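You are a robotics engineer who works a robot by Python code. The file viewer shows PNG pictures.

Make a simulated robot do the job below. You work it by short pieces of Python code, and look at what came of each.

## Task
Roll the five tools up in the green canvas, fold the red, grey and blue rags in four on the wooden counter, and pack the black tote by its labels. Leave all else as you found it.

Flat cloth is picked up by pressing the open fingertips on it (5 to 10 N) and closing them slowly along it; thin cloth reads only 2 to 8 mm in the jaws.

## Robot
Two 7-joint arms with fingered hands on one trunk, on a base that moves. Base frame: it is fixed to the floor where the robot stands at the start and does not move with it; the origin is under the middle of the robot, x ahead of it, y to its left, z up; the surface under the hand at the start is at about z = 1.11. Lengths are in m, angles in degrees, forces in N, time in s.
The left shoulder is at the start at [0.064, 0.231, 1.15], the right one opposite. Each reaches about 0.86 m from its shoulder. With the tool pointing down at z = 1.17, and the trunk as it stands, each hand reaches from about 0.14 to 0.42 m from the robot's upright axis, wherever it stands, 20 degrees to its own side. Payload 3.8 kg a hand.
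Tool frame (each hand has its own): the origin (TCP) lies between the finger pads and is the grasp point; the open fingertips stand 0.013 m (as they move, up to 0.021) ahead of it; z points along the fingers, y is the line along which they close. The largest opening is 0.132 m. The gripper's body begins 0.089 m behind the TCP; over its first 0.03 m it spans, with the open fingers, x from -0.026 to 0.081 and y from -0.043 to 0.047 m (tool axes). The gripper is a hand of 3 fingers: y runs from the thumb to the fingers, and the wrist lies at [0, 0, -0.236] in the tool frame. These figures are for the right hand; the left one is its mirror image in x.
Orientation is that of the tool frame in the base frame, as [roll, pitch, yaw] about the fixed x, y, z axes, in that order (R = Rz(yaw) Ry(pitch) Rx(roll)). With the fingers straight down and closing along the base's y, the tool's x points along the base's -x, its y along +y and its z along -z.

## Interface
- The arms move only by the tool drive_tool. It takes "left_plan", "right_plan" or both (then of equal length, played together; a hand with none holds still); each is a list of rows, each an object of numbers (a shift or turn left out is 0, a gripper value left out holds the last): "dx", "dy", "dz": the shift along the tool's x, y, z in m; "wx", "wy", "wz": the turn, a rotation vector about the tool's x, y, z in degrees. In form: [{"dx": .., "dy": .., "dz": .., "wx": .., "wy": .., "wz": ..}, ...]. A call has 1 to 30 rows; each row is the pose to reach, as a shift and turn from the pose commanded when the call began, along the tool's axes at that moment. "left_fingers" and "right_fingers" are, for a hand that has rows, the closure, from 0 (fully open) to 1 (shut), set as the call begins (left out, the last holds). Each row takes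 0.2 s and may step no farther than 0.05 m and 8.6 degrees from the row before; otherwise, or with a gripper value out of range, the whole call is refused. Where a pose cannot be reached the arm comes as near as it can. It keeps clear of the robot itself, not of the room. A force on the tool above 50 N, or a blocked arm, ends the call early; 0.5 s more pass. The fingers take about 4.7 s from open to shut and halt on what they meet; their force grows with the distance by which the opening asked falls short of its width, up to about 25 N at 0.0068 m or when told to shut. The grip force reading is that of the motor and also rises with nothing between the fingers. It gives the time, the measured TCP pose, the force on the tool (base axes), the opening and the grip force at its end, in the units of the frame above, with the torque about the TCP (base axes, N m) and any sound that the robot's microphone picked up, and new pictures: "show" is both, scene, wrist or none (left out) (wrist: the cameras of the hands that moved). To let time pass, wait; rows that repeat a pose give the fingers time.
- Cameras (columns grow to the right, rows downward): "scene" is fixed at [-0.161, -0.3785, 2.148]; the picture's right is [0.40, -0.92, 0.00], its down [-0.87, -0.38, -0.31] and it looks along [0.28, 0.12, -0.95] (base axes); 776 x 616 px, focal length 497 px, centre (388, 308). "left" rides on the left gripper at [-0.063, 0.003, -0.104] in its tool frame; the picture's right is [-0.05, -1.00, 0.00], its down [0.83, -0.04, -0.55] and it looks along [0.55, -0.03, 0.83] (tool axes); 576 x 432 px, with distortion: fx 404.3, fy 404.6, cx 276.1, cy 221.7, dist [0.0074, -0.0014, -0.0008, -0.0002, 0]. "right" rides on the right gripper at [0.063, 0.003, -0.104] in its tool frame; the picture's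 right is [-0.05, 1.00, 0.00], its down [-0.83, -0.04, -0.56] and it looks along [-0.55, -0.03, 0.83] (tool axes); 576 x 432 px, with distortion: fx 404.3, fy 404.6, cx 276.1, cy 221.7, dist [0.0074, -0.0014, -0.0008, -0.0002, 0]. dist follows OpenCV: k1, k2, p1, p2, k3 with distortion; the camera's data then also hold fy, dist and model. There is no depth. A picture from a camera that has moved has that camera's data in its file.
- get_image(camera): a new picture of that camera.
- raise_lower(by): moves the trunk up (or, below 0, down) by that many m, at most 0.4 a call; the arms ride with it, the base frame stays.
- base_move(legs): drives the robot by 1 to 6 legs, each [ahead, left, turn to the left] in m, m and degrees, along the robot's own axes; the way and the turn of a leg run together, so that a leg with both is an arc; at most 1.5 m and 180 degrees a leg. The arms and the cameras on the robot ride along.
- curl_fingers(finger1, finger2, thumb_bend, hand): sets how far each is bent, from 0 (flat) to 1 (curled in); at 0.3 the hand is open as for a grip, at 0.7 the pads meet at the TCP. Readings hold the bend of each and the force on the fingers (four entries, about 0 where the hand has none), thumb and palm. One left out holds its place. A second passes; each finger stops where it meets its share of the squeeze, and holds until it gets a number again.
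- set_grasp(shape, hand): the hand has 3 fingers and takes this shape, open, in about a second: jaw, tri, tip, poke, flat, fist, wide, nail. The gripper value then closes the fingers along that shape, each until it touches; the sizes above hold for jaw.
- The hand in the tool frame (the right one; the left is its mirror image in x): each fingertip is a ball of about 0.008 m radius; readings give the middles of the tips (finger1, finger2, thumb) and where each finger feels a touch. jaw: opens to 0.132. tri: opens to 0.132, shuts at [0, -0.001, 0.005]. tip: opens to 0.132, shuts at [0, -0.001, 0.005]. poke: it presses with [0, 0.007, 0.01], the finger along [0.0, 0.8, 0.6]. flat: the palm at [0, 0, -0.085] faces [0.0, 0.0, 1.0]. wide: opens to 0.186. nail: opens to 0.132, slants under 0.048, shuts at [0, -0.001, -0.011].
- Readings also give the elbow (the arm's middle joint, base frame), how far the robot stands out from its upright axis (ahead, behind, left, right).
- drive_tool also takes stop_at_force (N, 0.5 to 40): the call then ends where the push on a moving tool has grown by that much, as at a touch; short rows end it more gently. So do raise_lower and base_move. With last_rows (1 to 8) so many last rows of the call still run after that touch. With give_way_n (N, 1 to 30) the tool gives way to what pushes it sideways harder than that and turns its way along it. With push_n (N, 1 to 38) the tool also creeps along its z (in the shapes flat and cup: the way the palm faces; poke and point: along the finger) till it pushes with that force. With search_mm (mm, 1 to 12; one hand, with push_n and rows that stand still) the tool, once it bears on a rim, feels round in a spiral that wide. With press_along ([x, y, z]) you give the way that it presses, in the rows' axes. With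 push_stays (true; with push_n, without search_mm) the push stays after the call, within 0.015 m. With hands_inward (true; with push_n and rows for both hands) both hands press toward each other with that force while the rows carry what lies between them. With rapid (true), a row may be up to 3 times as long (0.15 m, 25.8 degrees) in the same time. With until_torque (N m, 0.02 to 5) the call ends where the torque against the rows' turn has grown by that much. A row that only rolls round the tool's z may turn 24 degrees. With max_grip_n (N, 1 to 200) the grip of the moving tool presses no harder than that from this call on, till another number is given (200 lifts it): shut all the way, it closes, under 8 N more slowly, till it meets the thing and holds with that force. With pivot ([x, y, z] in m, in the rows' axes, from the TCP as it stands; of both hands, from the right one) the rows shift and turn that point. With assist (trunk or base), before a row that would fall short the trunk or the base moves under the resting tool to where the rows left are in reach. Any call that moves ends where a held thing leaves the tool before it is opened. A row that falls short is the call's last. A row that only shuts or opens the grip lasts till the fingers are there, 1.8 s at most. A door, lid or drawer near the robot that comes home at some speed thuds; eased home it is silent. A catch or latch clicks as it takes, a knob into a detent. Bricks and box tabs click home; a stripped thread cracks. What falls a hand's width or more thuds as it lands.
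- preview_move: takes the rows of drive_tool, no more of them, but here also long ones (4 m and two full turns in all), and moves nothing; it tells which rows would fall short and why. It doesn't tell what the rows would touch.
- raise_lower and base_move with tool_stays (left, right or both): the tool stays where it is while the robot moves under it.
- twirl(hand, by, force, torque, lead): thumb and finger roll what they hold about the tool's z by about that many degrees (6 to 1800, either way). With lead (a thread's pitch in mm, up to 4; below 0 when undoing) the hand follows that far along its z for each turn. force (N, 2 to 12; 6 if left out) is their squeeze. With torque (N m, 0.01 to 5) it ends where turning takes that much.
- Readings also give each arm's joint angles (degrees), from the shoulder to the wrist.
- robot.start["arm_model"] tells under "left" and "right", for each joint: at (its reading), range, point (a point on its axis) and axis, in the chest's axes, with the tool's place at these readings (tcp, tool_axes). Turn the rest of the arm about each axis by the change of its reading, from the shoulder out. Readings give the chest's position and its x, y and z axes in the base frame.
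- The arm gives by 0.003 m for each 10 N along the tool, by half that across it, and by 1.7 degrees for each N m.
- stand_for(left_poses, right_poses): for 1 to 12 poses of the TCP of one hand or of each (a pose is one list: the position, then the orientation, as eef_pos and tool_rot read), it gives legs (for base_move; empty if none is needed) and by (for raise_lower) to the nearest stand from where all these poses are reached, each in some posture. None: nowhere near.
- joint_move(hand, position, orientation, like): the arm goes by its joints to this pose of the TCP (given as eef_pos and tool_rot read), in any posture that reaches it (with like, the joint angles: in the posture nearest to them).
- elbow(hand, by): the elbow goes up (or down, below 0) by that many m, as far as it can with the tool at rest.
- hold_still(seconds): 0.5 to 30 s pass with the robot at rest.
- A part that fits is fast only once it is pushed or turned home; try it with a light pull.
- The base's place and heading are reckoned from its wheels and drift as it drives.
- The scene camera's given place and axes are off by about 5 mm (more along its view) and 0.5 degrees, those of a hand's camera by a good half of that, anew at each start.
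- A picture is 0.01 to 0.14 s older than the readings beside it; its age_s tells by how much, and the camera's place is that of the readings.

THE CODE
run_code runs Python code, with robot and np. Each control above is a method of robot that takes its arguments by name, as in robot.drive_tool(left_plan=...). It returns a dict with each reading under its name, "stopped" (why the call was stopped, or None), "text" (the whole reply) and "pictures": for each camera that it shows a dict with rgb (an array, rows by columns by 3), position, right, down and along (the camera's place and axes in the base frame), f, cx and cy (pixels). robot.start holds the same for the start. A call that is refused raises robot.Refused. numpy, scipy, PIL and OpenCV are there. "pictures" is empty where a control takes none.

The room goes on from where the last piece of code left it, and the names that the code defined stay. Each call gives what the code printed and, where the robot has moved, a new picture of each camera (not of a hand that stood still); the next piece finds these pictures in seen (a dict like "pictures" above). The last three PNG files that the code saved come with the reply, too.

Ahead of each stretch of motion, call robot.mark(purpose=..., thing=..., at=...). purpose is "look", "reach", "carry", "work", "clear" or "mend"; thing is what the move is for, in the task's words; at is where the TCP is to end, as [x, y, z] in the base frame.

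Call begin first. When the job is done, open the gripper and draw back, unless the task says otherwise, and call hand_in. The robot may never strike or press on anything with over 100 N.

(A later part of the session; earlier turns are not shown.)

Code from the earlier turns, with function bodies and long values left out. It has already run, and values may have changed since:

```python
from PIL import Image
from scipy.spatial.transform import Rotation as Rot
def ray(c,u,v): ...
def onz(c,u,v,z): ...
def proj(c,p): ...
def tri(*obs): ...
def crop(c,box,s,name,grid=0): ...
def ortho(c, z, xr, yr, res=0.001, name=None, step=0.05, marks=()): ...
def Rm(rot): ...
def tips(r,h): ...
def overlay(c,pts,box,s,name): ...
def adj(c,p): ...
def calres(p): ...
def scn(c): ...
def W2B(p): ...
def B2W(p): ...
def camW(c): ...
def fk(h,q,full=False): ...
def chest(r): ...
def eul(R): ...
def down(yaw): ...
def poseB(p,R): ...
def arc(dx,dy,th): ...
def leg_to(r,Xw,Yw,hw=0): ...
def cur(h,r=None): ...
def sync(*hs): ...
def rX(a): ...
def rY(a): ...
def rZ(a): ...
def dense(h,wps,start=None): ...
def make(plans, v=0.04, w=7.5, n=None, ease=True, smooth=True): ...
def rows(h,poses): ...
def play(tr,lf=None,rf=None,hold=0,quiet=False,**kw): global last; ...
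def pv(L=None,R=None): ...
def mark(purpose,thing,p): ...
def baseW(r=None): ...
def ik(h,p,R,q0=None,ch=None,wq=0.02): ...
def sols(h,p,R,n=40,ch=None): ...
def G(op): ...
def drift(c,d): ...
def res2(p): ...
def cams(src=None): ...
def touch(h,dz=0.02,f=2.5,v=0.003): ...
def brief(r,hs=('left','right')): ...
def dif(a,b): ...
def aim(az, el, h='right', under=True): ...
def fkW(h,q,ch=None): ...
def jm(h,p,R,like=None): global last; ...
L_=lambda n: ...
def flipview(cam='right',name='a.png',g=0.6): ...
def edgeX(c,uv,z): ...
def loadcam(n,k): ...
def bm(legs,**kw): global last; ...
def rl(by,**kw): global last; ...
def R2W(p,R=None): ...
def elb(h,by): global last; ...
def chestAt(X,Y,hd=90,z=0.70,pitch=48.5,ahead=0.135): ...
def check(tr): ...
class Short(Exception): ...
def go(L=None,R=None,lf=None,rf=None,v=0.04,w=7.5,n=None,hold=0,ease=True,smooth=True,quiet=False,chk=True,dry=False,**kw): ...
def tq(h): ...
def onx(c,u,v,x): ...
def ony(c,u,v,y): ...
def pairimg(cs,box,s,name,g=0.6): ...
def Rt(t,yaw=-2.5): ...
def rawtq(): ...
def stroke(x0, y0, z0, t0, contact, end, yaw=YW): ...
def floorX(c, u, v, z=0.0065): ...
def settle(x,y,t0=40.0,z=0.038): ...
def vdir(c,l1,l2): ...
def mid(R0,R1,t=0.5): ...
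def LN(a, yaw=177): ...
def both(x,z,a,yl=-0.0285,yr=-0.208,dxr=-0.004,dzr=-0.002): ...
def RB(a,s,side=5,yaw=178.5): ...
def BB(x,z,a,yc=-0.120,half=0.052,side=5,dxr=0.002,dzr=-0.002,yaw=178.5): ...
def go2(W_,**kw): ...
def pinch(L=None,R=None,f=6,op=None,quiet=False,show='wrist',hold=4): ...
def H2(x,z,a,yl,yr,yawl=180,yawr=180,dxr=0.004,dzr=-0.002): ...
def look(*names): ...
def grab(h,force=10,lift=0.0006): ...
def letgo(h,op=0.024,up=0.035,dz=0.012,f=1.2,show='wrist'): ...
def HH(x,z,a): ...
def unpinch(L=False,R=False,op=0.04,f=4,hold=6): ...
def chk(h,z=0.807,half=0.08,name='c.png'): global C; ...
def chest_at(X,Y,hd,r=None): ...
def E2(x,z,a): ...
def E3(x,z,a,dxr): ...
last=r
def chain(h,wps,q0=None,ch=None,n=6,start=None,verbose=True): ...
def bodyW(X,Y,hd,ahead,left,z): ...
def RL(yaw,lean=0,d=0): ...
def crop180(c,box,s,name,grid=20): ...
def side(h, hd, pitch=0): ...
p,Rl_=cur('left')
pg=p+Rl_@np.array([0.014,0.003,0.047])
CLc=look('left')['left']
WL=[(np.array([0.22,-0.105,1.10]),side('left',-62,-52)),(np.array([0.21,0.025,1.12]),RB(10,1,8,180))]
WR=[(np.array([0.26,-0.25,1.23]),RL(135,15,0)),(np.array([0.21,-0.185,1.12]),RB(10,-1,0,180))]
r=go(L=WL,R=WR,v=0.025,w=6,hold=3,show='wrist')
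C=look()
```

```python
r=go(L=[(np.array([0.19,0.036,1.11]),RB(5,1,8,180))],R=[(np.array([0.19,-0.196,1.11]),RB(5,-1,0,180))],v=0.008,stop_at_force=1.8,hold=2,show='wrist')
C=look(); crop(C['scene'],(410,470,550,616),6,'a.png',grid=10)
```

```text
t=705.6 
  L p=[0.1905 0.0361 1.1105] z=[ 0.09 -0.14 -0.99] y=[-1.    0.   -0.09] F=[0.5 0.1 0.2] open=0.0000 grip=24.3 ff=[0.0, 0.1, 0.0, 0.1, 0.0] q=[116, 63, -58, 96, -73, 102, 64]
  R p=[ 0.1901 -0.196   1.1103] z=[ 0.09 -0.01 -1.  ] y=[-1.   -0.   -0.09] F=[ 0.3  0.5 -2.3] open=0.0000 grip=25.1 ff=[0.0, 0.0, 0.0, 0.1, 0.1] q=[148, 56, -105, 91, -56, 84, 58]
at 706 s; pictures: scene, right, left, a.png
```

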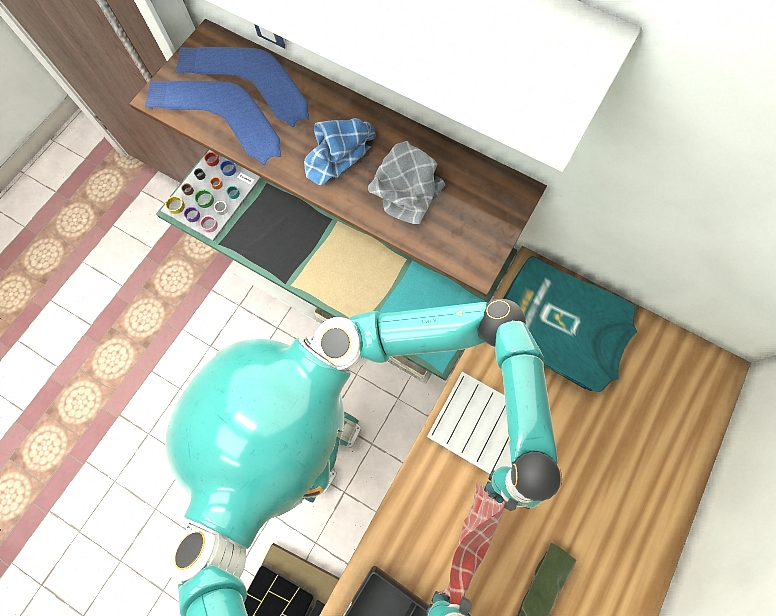

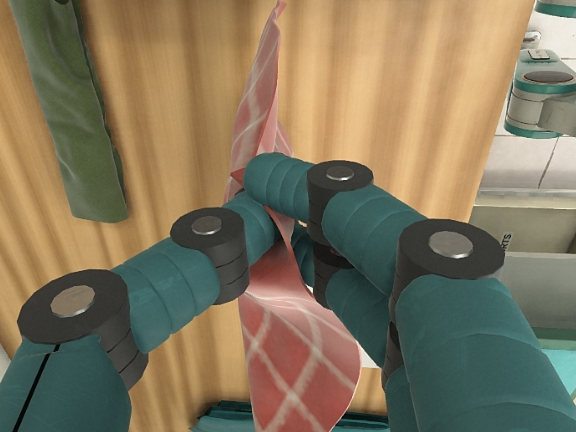

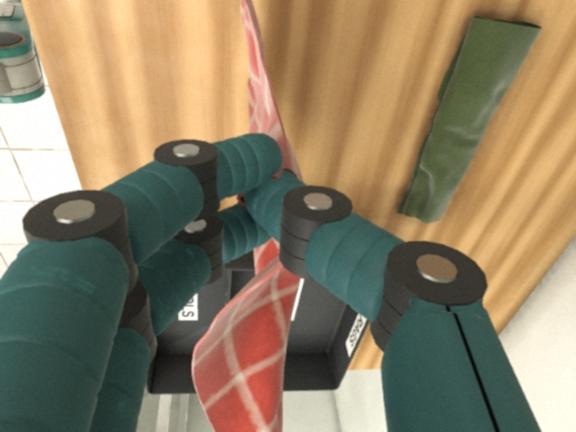

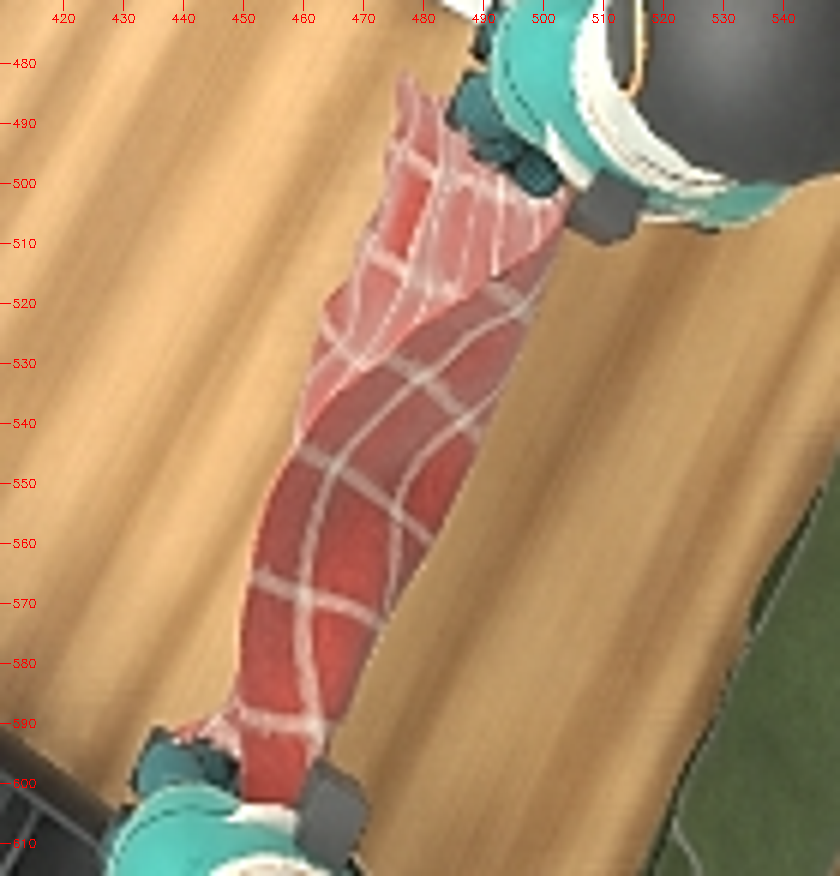

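```python
r=go(L=[(np.array([0.15,0.045,1.10]),RB(0,1,8,180))],R=[(np.array([0.15,-0.205,1.10]),RB(0,-1,0,180))],v=0.008,stop_at_force=1.8,hold=2,show='wrist')
C=look(); crop(C['scene'],(390,460,540,616),6,'a.png',grid=10)
```

```text
t=708.3 
  L p=[0.1497 0.0442 1.0998] z=[-0.   -0.14 -0.99] y=[-1. -0.  0.] F=[0.5 0.2 0.2] open=0.0000 grip=24.6 ff=[0.0, 0.1, 0.1, 0.0, 0.0] q=[114, 66, -57, 102, -68, 102, 68]
  R p=[ 0.1506 -0.205   1.1004] z=[ 0. -0. -1.] y=[-1. -0.  0.] F=[ 0.5  0.7 -1.9] open=0.0000 grip=24.9 ff=[0.0, 0.0, 0.0, 0.0, 0.0] q=[148, 59, -104, 98, -52, 85, 60]
at 710 s; pictures: scene, right, left, a.png
```

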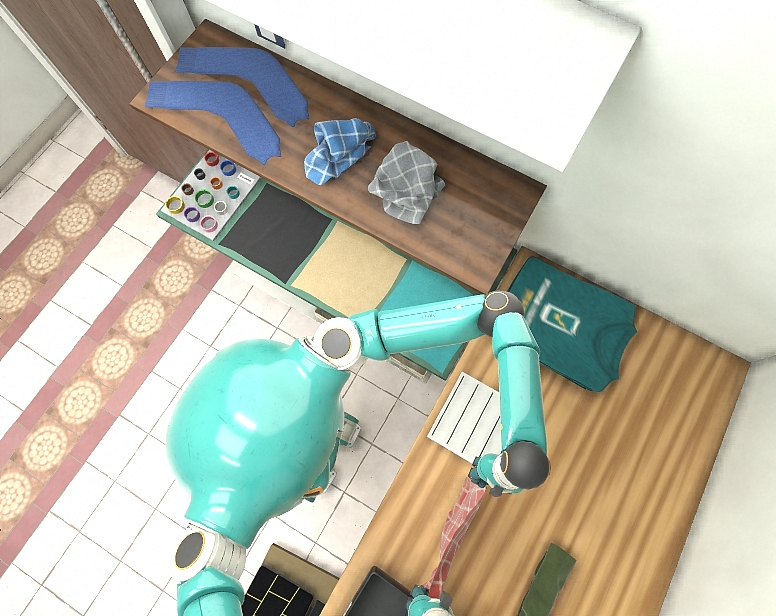

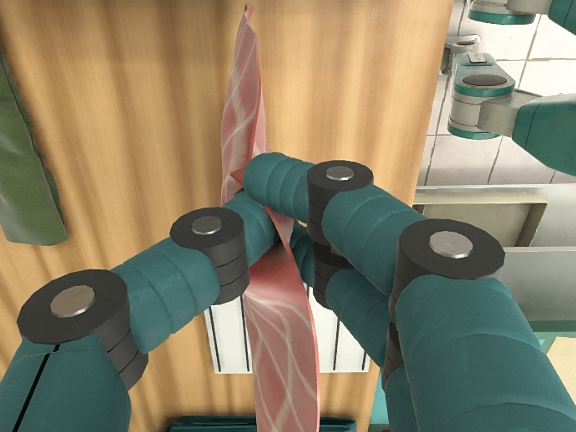

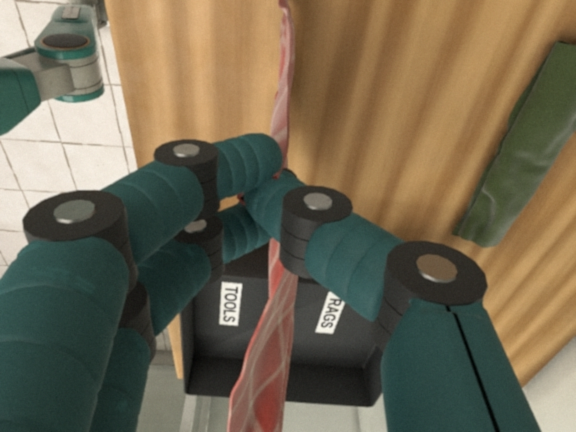

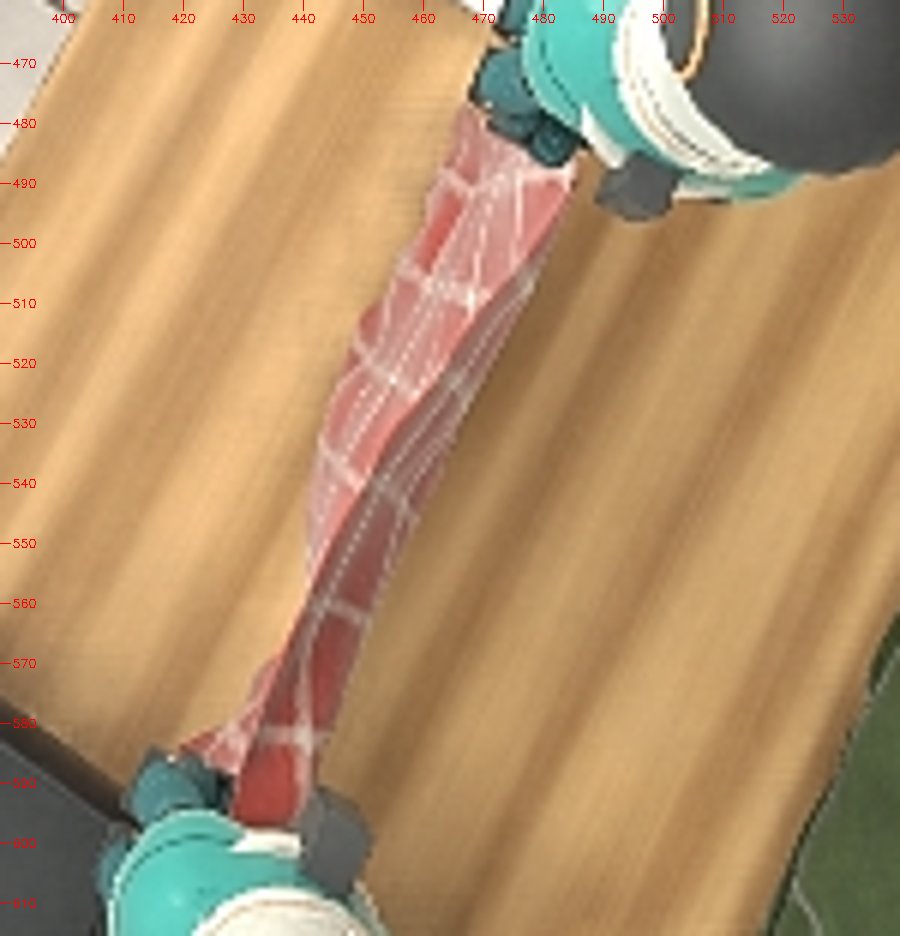

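```python
print(tri((C['right'],250,6),(C['scene'],419,585)))
print(tri((C['left'],283,0),(C['scene'],467,477)))
for z in (0.82,0.83,0.84,0.85,0.86): print(z,onz(C['right'],250,6,z).round(3),onz(C['scene'],467,477,z).round(3),onz(C['scene'],448,512,z).round(3))
print(robot.start.keys())
```

```text
(array([ 0.172 , -0.2288,  0.7845]), [0.0020319413738879764, 0.002031941373887973])
(array([0.1504, 0.0458, 0.86  ]), [0.0036554651132517835, 0.003655465113251818])
0.82 [ 0.172 -0.231  0.82 ] [0.153 0.05  0.82 ] [ 0.149 -0.047  0.82 ]
0.83 [ 0.171 -0.232  0.83 ] [0.151 0.049 0.83 ] [ 0.148 -0.047  0.83 ]
0.84 [ 0.17  -0.233  0.84 ] [0.15  0.048 0.84 ] [ 0.146 -0.047  0.84 ]
0.85 [ 0.17  -0.234  0.85 ] [0.148 0.048 0.85 ] [ 0.145 -0.047  0.85 ]
0.86 [ 0.169 -0.235  0.86 ] [0.147 0.047 0.86 ] [ 0.144 -0.046  0.86 ]
dict_keys(['stopped', 'text', 'time_s', 'left_eef_pos', 'left_tool_rot', 'left_wrist_force', 'left_wrist_torque', 'left_opening', 'left_finger_force', 'left_shape', 'left_bend', 'left_finger forces', 'left_fingertips', 'left_joint angles', 'left_elbow', 'right_eef_pos', 'right_tool_rot', 'right_wrist_force', 'right_wrist_torque', 'right_opening', 'right_finger_force', 'right_shape', 'right_bend', 'right_finger forces', 'right_fingertips', 'right_joint angles', 'right_elbow', 'trunk travel left (down, up)', 'robot x, y, heading', 'stands out', 'chest position', 'chest axes', 'pictures', 'arm_model'])
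at 710 s; pictures: none, as the robot has not moved
```

```python
def HH(x,z,a,yl,yr,sl=4,sr=0,dxr=0.004,dzr=-0.0015): return (np.array([x,yl,z]),RB(a,1,sl,180)),(np.array([x+dxr,yr,z+dzr]),RB(a,-1,sr,180))
yl,yr=0.055,-0.197
mark('work','red rag',[0.06,yl,0.82])
W_=[HH(0.07,1.108,0,yl,yr,6),HH(0.04,1.098,0,yl,yr,6)]
r=go2(W_,v=0.025,hold=1,quiet=True)
W_=[HH(0.07,1.068,-3,yl,yr),HH(0.20,0.942,-3,yl,yr),HH(0.215,0.928,0,yl,yr)]
r=go2(W_,v=0.02,hold=1,show='wrist')
C=look(); ortho(C['scene'],0.802,(-0.02,0.33),(-0.28,0.12),0.0005,'a.png',step=0.02)
```

```text
t=715.1 
  L p=[0.2152 0.0553 0.9284] z=[ 0.   -0.07 -1.  ] y=[-1.  0. -0.] F=[0.4 0.  0.3] open=0.0000 grip=25.3 ff=[0.1, 0.0, 0.1, 0.0, 0.0] q=[100, 60, -67, 97, -85, 89, 60]
  R p=[ 0.2186 -0.1975  0.9264] z=[ 0.   -0.01 -1.  ] y=[-1. -0. -0.] F=[-0.   1.1 -1.5] open=0.0000 grip=24.9 ff=[0.0, 0.0, 0.0, 0.0, 0.0] q=[127, 50, -105, 91, -67, 71, 59]
at 715 s; pictures: scene, right, left, a.png
```

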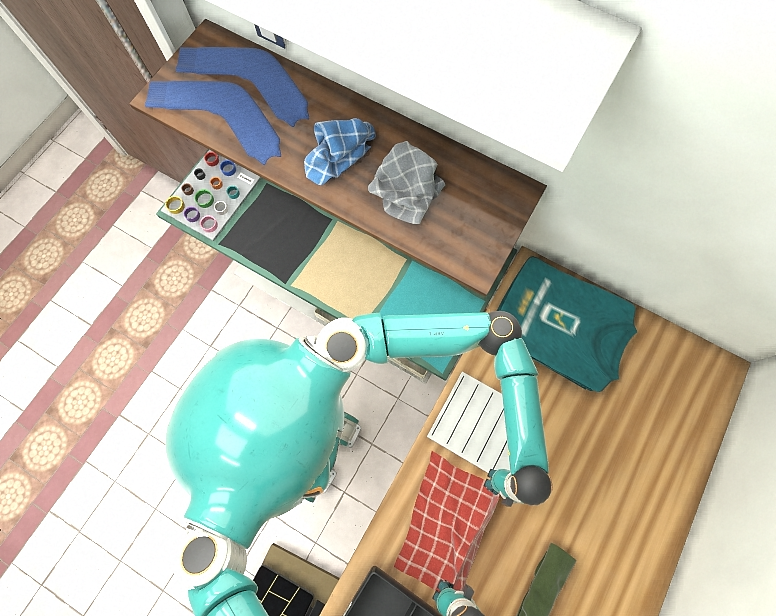

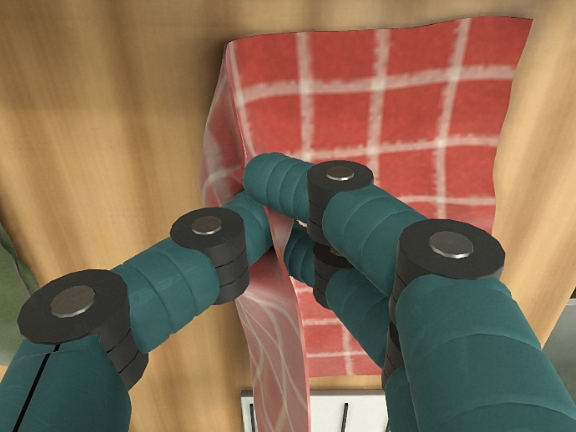

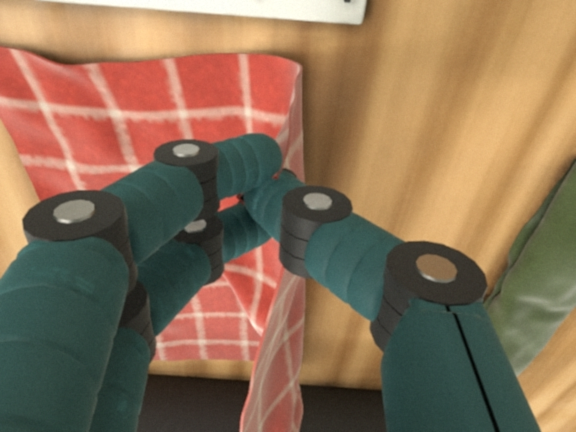

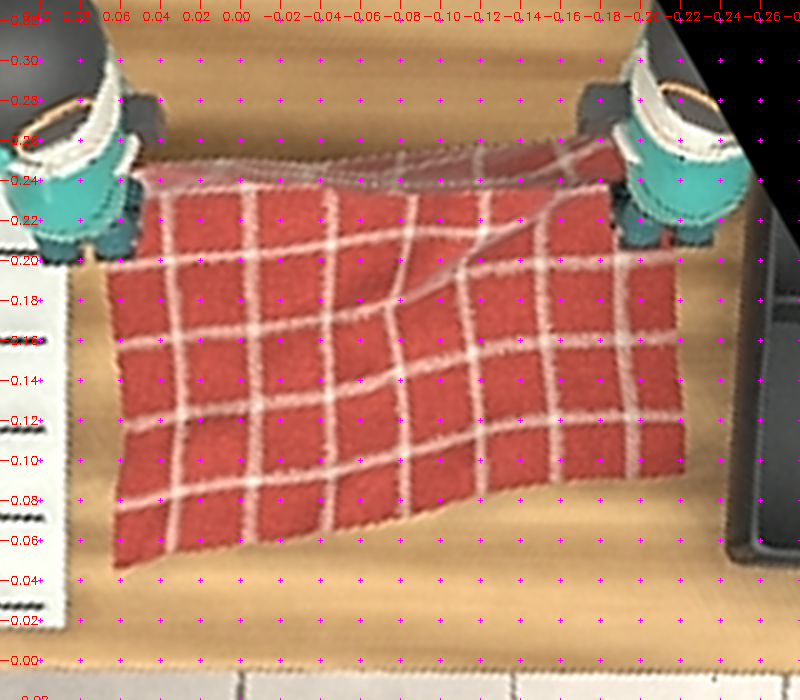

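```python
W_=[((np.array([0.315,0.053,0.925]),RB(0,1,2,176)),(np.array([0.277,-0.196,0.918]),RB(0,-1,0,176)))]
r=go2(W_,v=0.018,hold=1,show='wrist')
C=look(); ortho(C['scene'],0.802,(0.0,0.35),(-0.28,0.12),0.0005,'a.png',step=0.02)
```

```text
t=717.0 
  L p=[0.3152 0.054  0.9243] z=[-0.   -0.03 -1.  ] y=[-1.    0.07  0.  ] F=[0.3 0.1 0.3] open=0.0000 grip=24.8 ff=[0.0, 0.0, 0.0, 0.1, 0.0] q=[104, 46, -70, 64, -88, 92, 38]
  R p=[ 0.2765 -0.196   0.9174] z=[-0.   -0.01 -1.  ] y=[-1.    0.06  0.  ] F=[-0.   0.9 -2.3] open=0.0000 grip=25.4 ff=[0.0, 0.0, 0.0, 0.0, 0.0] q=[123, 43, -104, 73, -65, 74, 52]
at 718 s; pictures: scene, right, left, a.png
```

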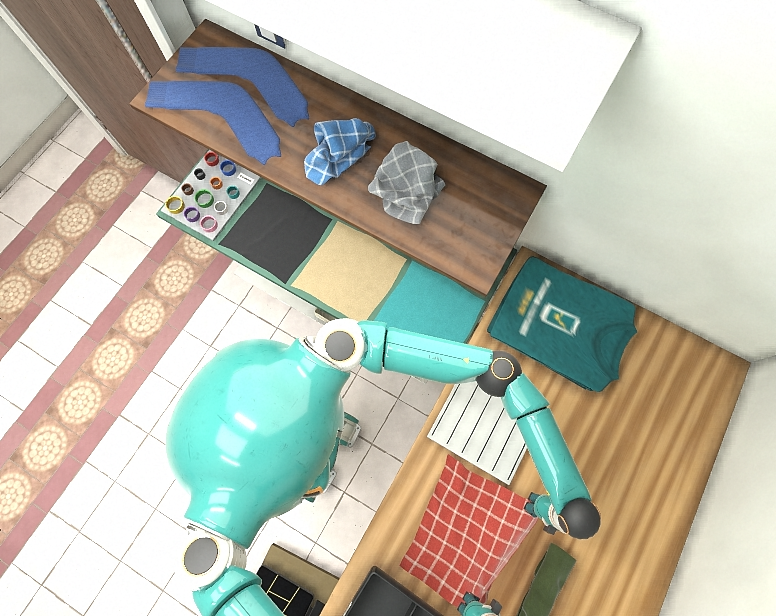

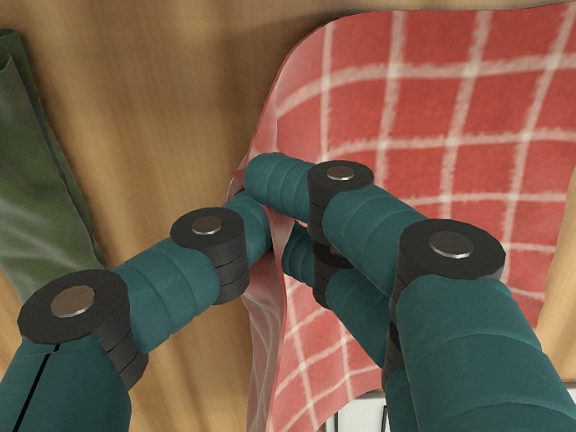

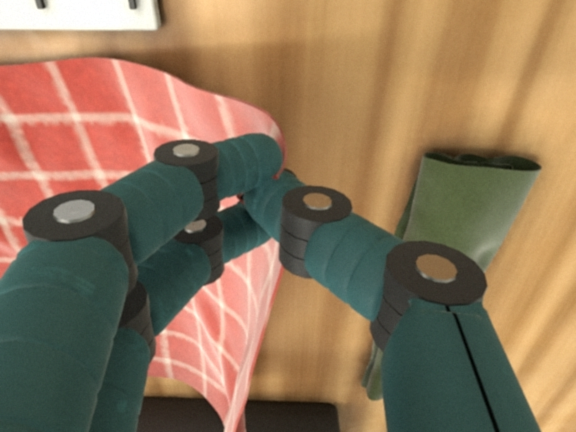

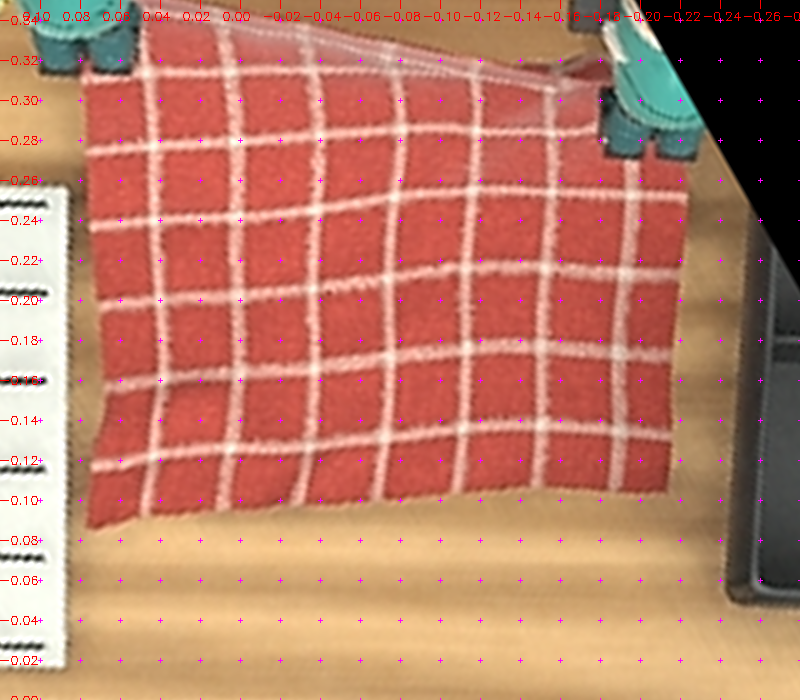

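```python
print('board corner by left cam',onz(C['left'],161,29,0.803).round(3))
def P2(xl,zl,xr,zr,a,yl=0.06,yr=-0.194): return (np.array([xl,yl,zl]),RB(a,1,0,180)),(np.array([xr,yr,zr]),RB(a,-1,0,180))
W_=[P2(0.24,0.92,0.245,0.90,5,0.057),P2(0.17,0.888,0.19,0.872,12,0.058),P2(0.125,0.85,0.155,0.845,18),P2(0.105,0.83,0.14,0.829,20)]
r=go2(W_,v=0.02,hold=1,show='wrist')
C=look(); ortho(C['scene'],0.804,(0.0,0.35),(-0.28,0.12),0.0005,'a.png',step=0.02)
```

```text
board corner by left cam [0.258 0.081 0.803]
t=722.1 the left forearm leant on something, up to 43 N | hardest press of base, trunk or arm so far: 39 N
  L p=[0.1063 0.0553 0.8307] z=[ 0.34  0.   -0.94] y=[-0.94  0.   -0.34] F=[ 0.3 -0.1  0.2] open=0.0000 grip=25.7 ff=[0.0, 0.0, 0.0, 0.1, 0.0] q=[87, 65, -76, 137, -124, 84, 95]
  R p=[ 0.1391 -0.1947  0.8289] z=[ 0.34  0.   -0.94] y=[-0.94 -0.   -0.34] F=[ 0.1  0.8 -1.8] open=0.0000 grip=24.7 ff=[0.1, 0.0, 0.0, 0.0, 0.0] q=[126, 49, -117, 125, -115, 56, 110]
at 722 s; hardest press of base, trunk or arm so far: 39 N; pictures: scene, right, left, a.png
```

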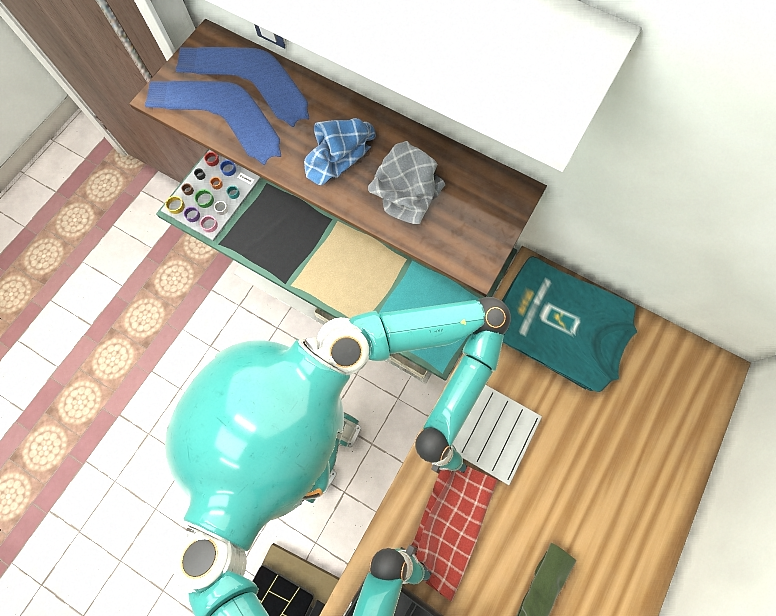

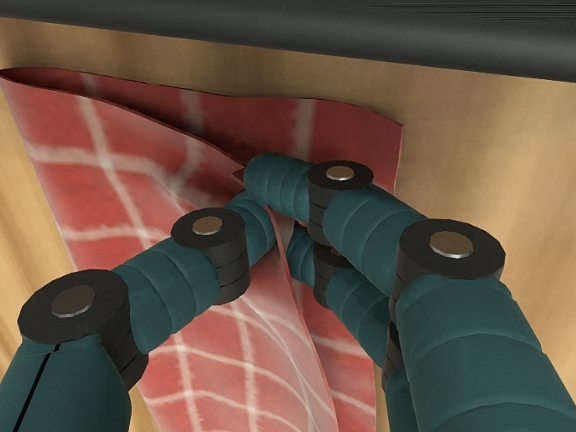

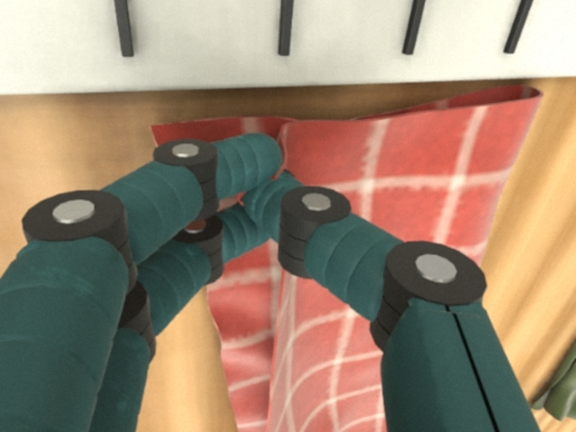

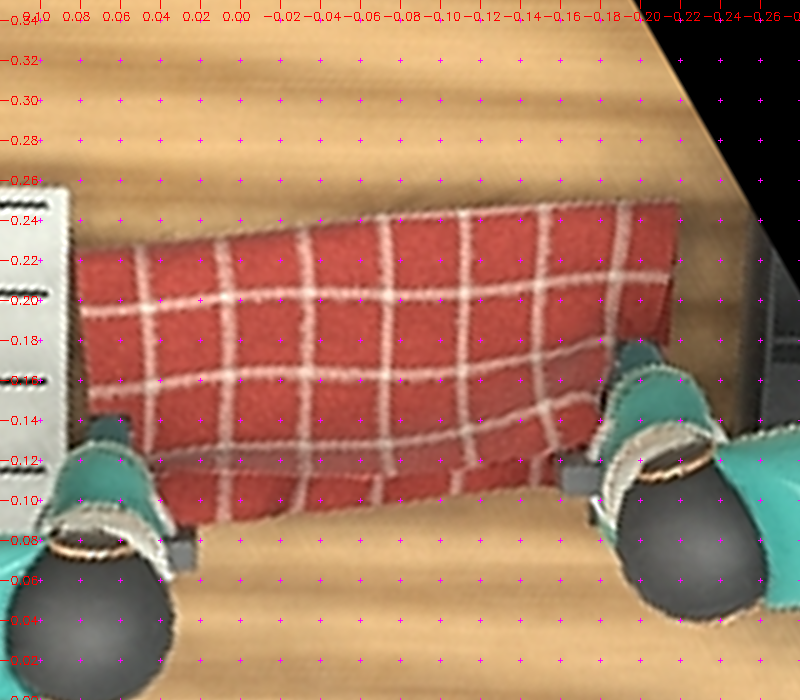

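```python
print(last['text'])
print(B2W(last['left_elbow']), fkW('left',last['left_joint angles'])[2].round(3))
crop(C['scene'],(430,260,560,380),6,'a.png',grid=10)
```

```text
time_s: 722.1
left_eef_pos: [-0.1076, -0.5421, 0.8307]
left_tool_rot: [-160.1, 0.2, 173.2]
left_wrist_force: [-0.1, -0.3, 0.2]
left_wrist_torque: [0.06, 0.02, -0.01]
left_opening: 0.0
left_finger_force: 25.7
left_shape: jaw
left_bend: [0.71, 0.71, 0.7]
left_finger forces: [0.0, 0.0, 0.0, 0.1, 0.0, 0.0]
left_fingertips: [[-0.0113, 0.0043, 0.0056], [0.0114, 0.004, 0.0071], [0.0002, -0.001, 0.0031]]
left_joint angles: [86.6, 65.4, -76.0, 136.8, -123.6, 83.6, 94.6]
left_elbow: [0.1999, -0.479, 1.0989]
right_eef_pos: [-0.3597, -0.5452, 0.8289]
right_tool_rot: [-160.2, 0.0, 173.4]
right_wrist_force: [0.8, -0.2, -1.8]
right_wrist_torque: [-0.03, 0.13, -0.07]
right_opening: 0.0
right_finger_force: 24.7
right_shape: jaw
right_bend: [0.72, 0.72, 0.7]
right_finger forces: [0.1, 0.0, 0.0, 0.0, 0.0, 0.0]
right_fingertips: [[0.012, 0.0017, 0.0053], [-0.0119, 0.0034, 0.0066], [-0.0003, -0.003, 0.004]]
right_joint angles: [126.3, 48.9, -117.2, 125.0, -114.6, 55.8, 110.4]
right_elbow: [-0.5782, -0.433, 1.2399]
left joints allow a turn about the tool's z of: [300.0, -100.0]
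right joints allow a turn about the tool's z of: [70.0, -300.0]
the left forearm leant on something, up to 43 N
trunk travel left (down, up): [-0.422, 0.06]
robot x, y, heading: [-0.208, -0.1161, -97.1]
stands out: [0.48, 0.28, 0.52, 0.4]
chest position: [-0.2152, -0.139, 1.1242]
chest axes: [[-0.1163, -0.9282, -0.3534], [0.9921, -0.1257, 0.0038], [-0.0479, -0.3501, 0.9355]]
hardest press of base, trunk or arm so far: 39 N
[0.0074 0.3532 1.0989] [[-0.261  0.075  1.118]
 [-0.235  0.138  1.128]
 [-0.168  0.207  1.122]
 [ 0.008  0.349  1.1  ]
 [ 0.034  0.255  1.08 ]
 [ 0.026  0.055  1.053]
 [ 0.045  0.055  1.001]]
at 722 s; hardest press of base, trunk or arm so far: 39 N; pictures: a.png
```

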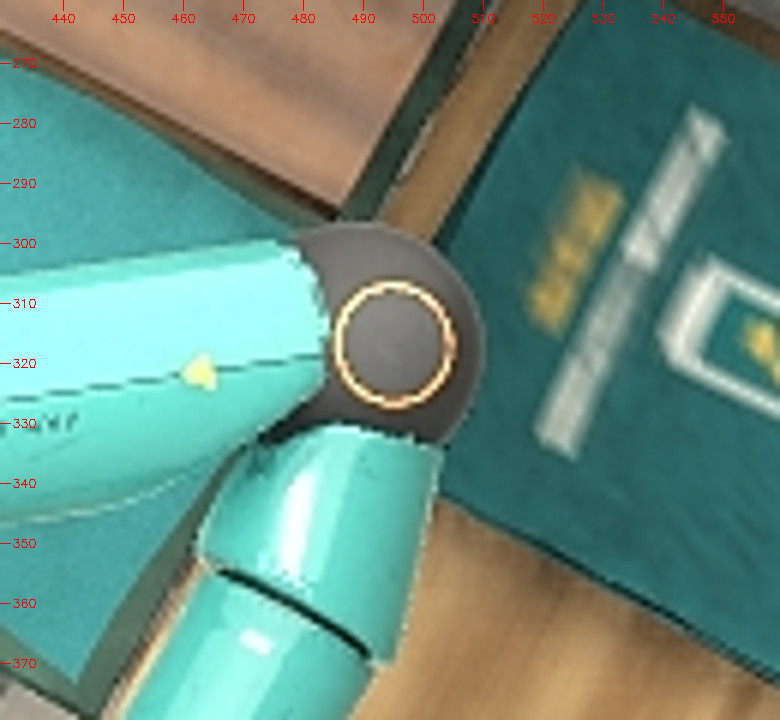

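```python
def boxd(P,lo,hi): return np.linalg.norm(np.maximum(np.maximum(np.array(lo)-P,P-np.array(hi)),0),axis=-1)
OBST={'wall shelf':([-1.03,0.388,1.085],[-0.02,0.72,1.115]),'upper shelf':([-1.03,0.41,1.50],[0.0,0.72,1.56]),'tote':([0.02,-0.60,0.8],[0.385,-0.245,0.88]),'counter':([0,-1.5,0.7],[0.7,0.72,0.812])}
def guard(h,tr,dz=(-0.08,0.03),verbose=False):
    # predicted elbow (joint-space nearest), also swung a little down/up; clearance of the arm's links to the furniture
    q=np.array(last[h+'_joint angles'],float); worst={}
    idx=sorted(set(np.linspace(0,len(tr)-1,min(len(tr),10)).round().astype(int)))
    for i in idx:
        q,e,pts=ik(h,tr[i][0],tr[i][1],q); S,E,Wr=pts[1],pts[3],pts[5]
        ax=(Wr-S)/np.linalg.norm(Wr-S)
        for a in np.arange(-30,31,10):
            E2=S+Rot.from_rotvec(ax*np.radians(a)).apply(E-S)
            if not(dz[0]<=E2[2]-E[2]<=dz[1]): continue
            Pn=np.vstack([S+(E2-S)*t for t in(0.6,0.8,1)]+[E2+(Wr-E2)*t for t in(0.25,0.5,0.75,1)])
            for k,(lo,hi) in OBST.items():
                d=boxd(Pn,lo,hi).min()-0.047
                if d<worst.get(k,(9,))[0]: worst[k]=(round(float(d),3),int(i),E2.round(2))
    bad={k:v for k,v in worst.items() if v[0]<0.015}
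    if bad or verbose: print('GUARD',h,bad or {k:v for k,v in worst.items() if v[0]<0.08})
    return not bad
_check0=globals().get('_check0',check)
GUARD=[True]
def check(tr):
    ok=_check0(tr)
    if GUARD[0]:
        for h,t in tr.items(): ok=guard(h,t) and ok
    return ok
sync()
mark('mend','red rag',[0.102,0.058,0.823])
GUARD[0]=False
r=go(L=[(np.array([0.103,0.056,0.826]),RB(0,1,0,180))],R=[(np.array([0.133,-0.194,0.822]),RB(12,-1,0,180))],v=0.01,w=4,hold=1,show='wrist')
GUARD[0]=True
print(B2W(r['left_elbow']))
```

```text
t=724.8 the left forearm leant on something, up to 40 N | hardest press of base, trunk or arm so far: 39 N
  L p=[0.1025 0.0611 0.825 ] z=[ 0.01 -0.   -1.  ] y=[-1.    0.   -0.01] F=[ 0.6 -0.4  0.5] open=0.0000 grip=25.0 ff=[0.1, 0.1, 0.1, 0.0, 0.0] q=[90, 64, -74, 122, -98, 82, 79]
  R p=[ 0.1336 -0.1942  0.8219] z=[ 0.21 -0.   -0.98] y=[-0.98 -0.   -0.21] F=[ 0.2  0.9 -2.3] open=0.0000 grip=24.8 ff=[0.1, 0.0, 0.1, 0.1, 0.0] q=[126, 49, -117, 120, -103, 52, 100]
[0.0155 0.344  1.1081]
at 725 s; hardest press of base, trunk or arm so far: 39 N; pictures: scene, right, left
```

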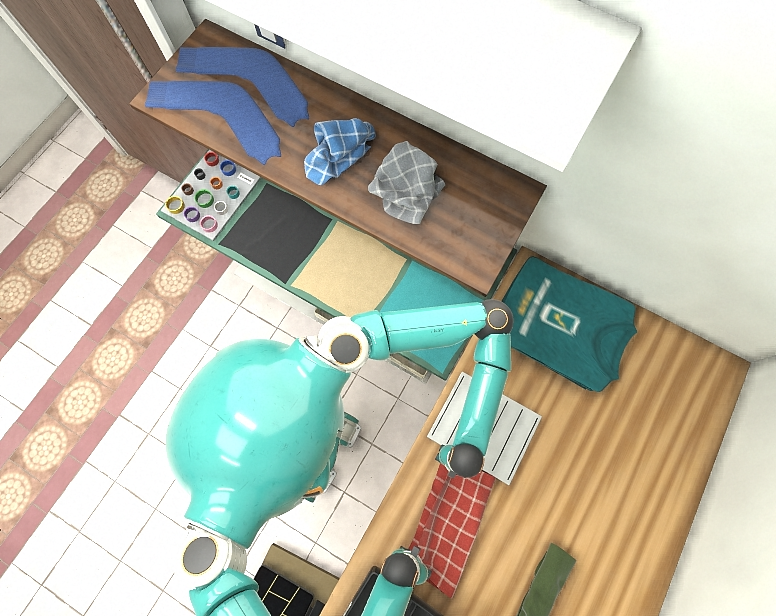

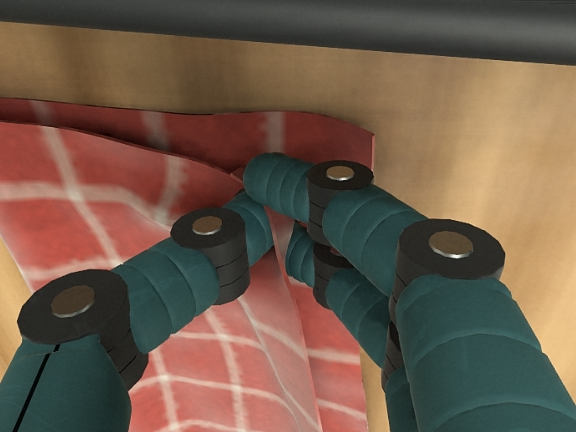

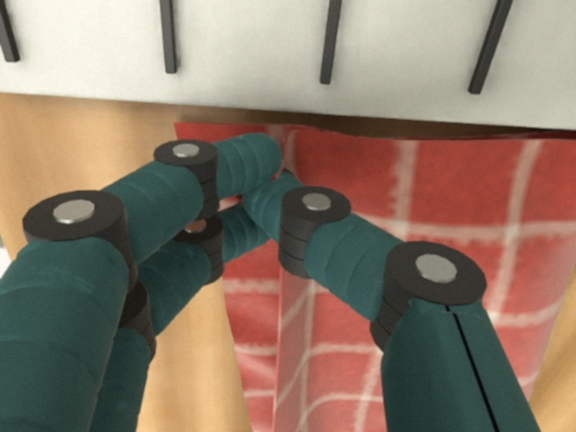

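```python
sync(); mark('clear','red rag',[0.15,0.04,0.90])
r=go(L=[None],R=[None],n=1,hold=4,lf=G(0.05),rf=G(0.05),show='wrist')
a=np.hstack([r['pictures']['left']['rgb'],r['pictures']['right']['rgb']]); Image.fromarray(a).save('b.png')
WL=[np.array([0.104,0.058,0.855]),(np.array([0.19,0.02,0.92]),RL(150,0))]
WR=[np.array([0.131,-0.194,0.852]),(np.array([0.13,-0.17,0.92]),RL(150,0))]
r=go(L=WL,R=WR,v=0.02,show='wrist'); print(B2W(r['left_elbow']))
C=look(); ortho(C['scene'],0.804,(0.0,0.35),(-0.28,0.12),0.0005,'a.png',step=0.02)
```

```text
t=726.6 hardest press of base, trunk or arm so far: 39 N
  L p=[0.1025 0.0613 0.825 ] z=[ 0.01 -0.   -1.  ] y=[-1.    0.   -0.01] F=[ 0.5 -0.   0.3] open=0.0505 grip=0.0 ff=[0.0, 0.0, 0.0, 0.0, 0.1] q=[90, 64, -74, 122, -98, 82, 79]
  R p=[ 0.1336 -0.1943  0.8219] z=[ 0.21 -0.   -0.98] y=[-0.98 -0.   -0.21] F=[ 0.3  0.4 -2.3] open=0.0503 grip=0.1 ff=[0.1, 0.0, 0.0, 0.1, 0.1] q=[126, 49, -117, 120, -103, 52, 100]
GUARD left {'wall shelf': (0.007, 0, array([0.01, 0.35, 1.07]))}
Traceback (most recent call last):
  File "code265", line 7, in <module>
    r=go(L=WL,R=WR,v=0.02,show='wrist'); print(B2W(r['left_elbow']))
  File "code65", line 15, in go
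    if chk and len(next(iter(tr.values())))>2 and not check(tr): raise Short()
                                                                 ^^^^^^^^^^^^^
Short
at 727 s; hardest press of base, trunk or arm so far: 39 N; pictures: scene, right, left, b.png
```

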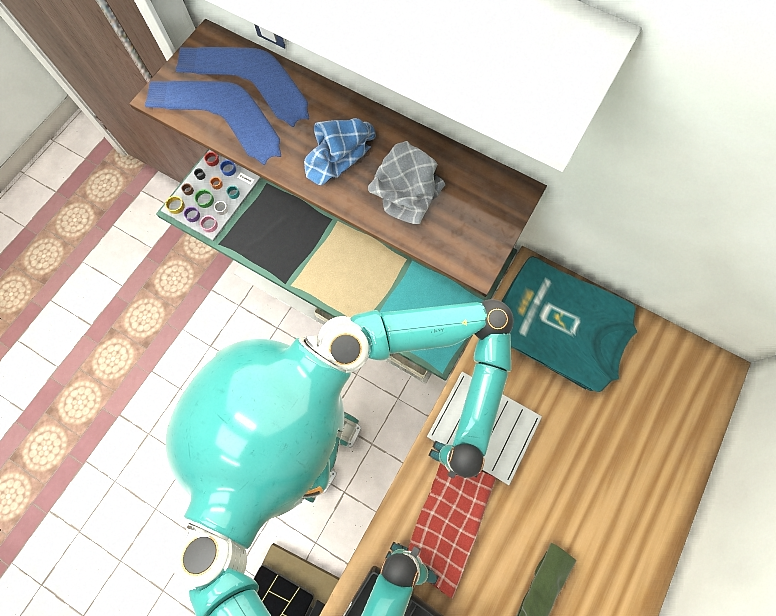

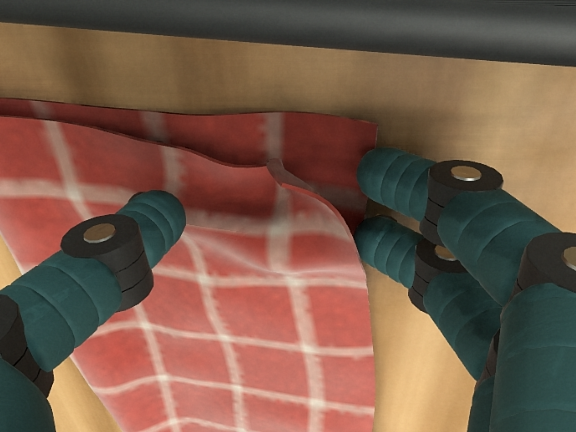

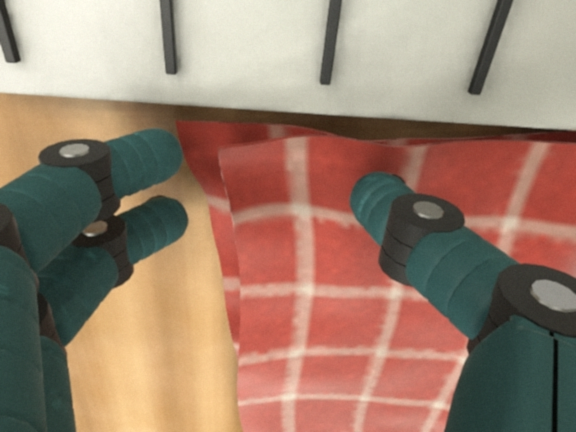

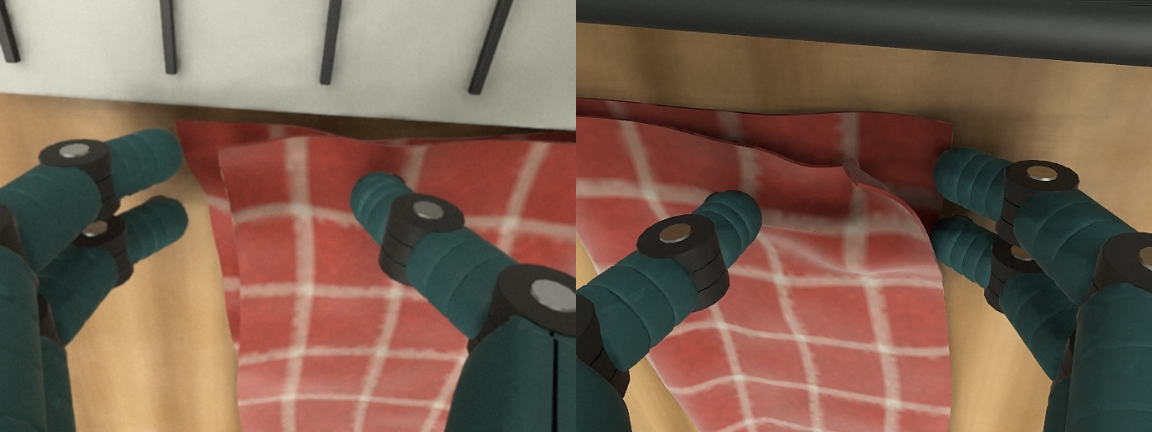

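```python
WL=[np.array([0.112,0.052,0.85]),(np.array([0.215,0.0,0.915]),RL(135,0))]
WR=[np.array([0.131,-0.194,0.85]),(np.array([0.125,-0.15,0.915]),RL(150,0))]
GUARD[0]=False
r=go(L=WL,R=WR,v=0.02,show='wrist'); print(B2W(r['left_elbow']))
GUARD[0]=True
C=look(); ortho(C['scene'],0.804,(0.0,0.35),(-0.28,0.12),0.0005,'a.png',step=0.02)
for yaw in (90,100,110):
    print(yaw); go(L=[(np.array([0.222,-0.068,0.87]),RL(90,-6)),(np.array([0.222,-0.068,0.82]),RL(90,-6))],R=[(np.array([0.122,-0.068,0.87]),RL(yaw,4)),(np.array([0.122,-0.068,0.82]),RL(yaw,4))],dry=True)
```

```text
t=729.1 hardest press of base, trunk or arm so far: 39 N
  L p=[0.2143 0.001  0.9148] z=[-0. -0. -1.] y=[-0.71  0.71  0.  ] F=[0.4 0.3 0.1] open=0.0505 grip=0.0 ff=[0.0, 0.0, 0.0, 0.0, 0.1] q=[102, 50, -70, 92, -88, 92, 21]
  R p=[ 0.1244 -0.15    0.9152] z=[-0.  0. -1.] y=[-0.87  0.5   0.  ] F=[ 0.4  0.9 -1.9] open=0.0503 grip=0.1 ff=[0.1, 0.1, 0.0, 0.0, 0.1] q=[133, 48, -108, 110, -70, 63, 108]
[0.0648 0.2605 1.1421]
90
dry True 11
100
dry True 10
110
dry True 9
at 729 s; hardest press of base, trunk or arm so far: 39 N; pictures: scene, right, left, a.png
```

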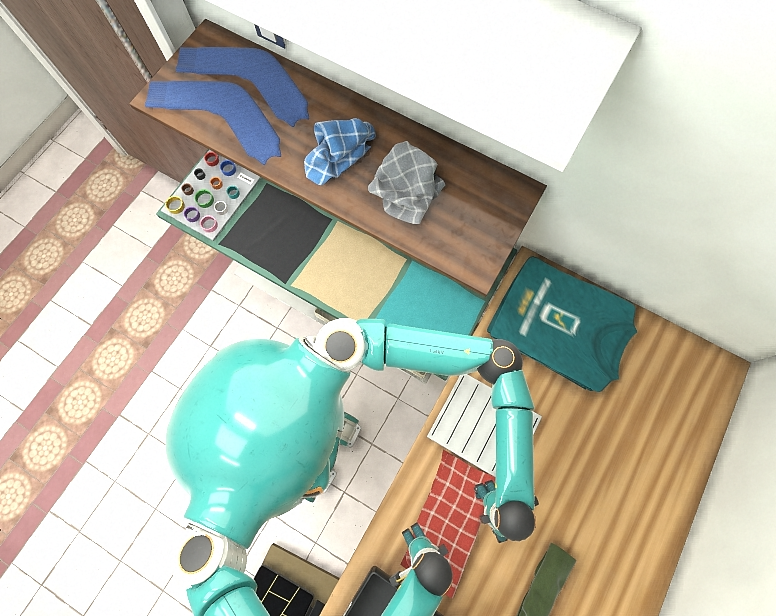

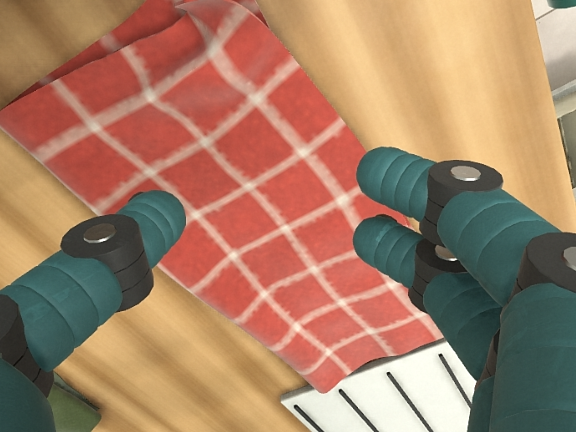

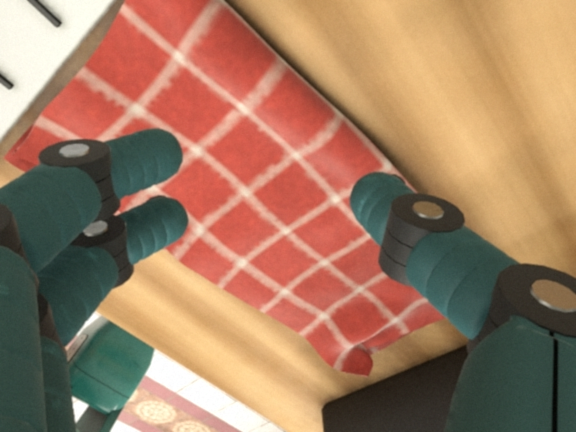

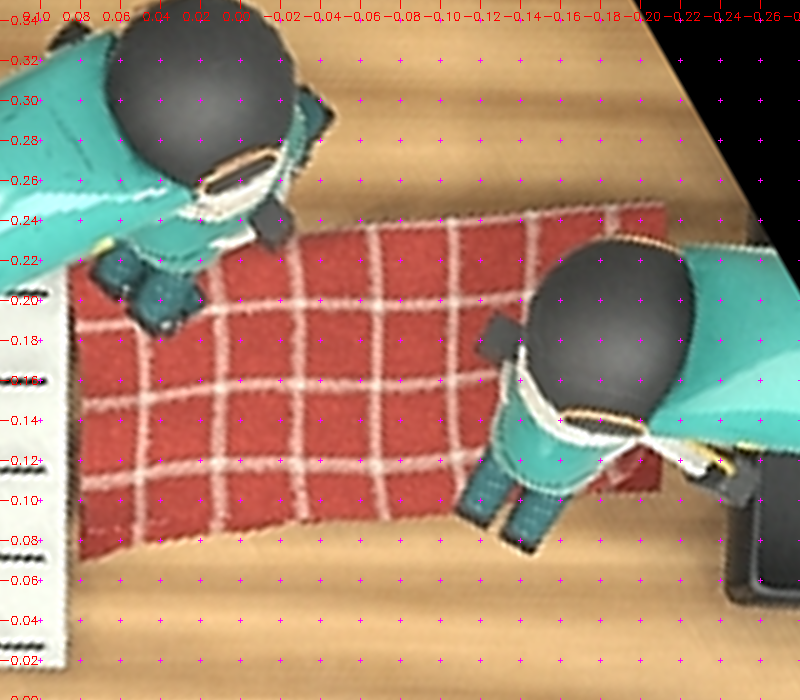

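```python
A=ortho(C['left'],0.804,(0.05,0.29),(-0.25,0.11),0.0005,'a.png',step=0.02)
B=ortho(C['right'],0.804,(0.05,0.29),(-0.25,0.11),0.0005,'b.png',step=0.02)
```

```text
at 729 s; hardest press of base, trunk or arm so far: 39 N; pictures: a.png, b.png
```

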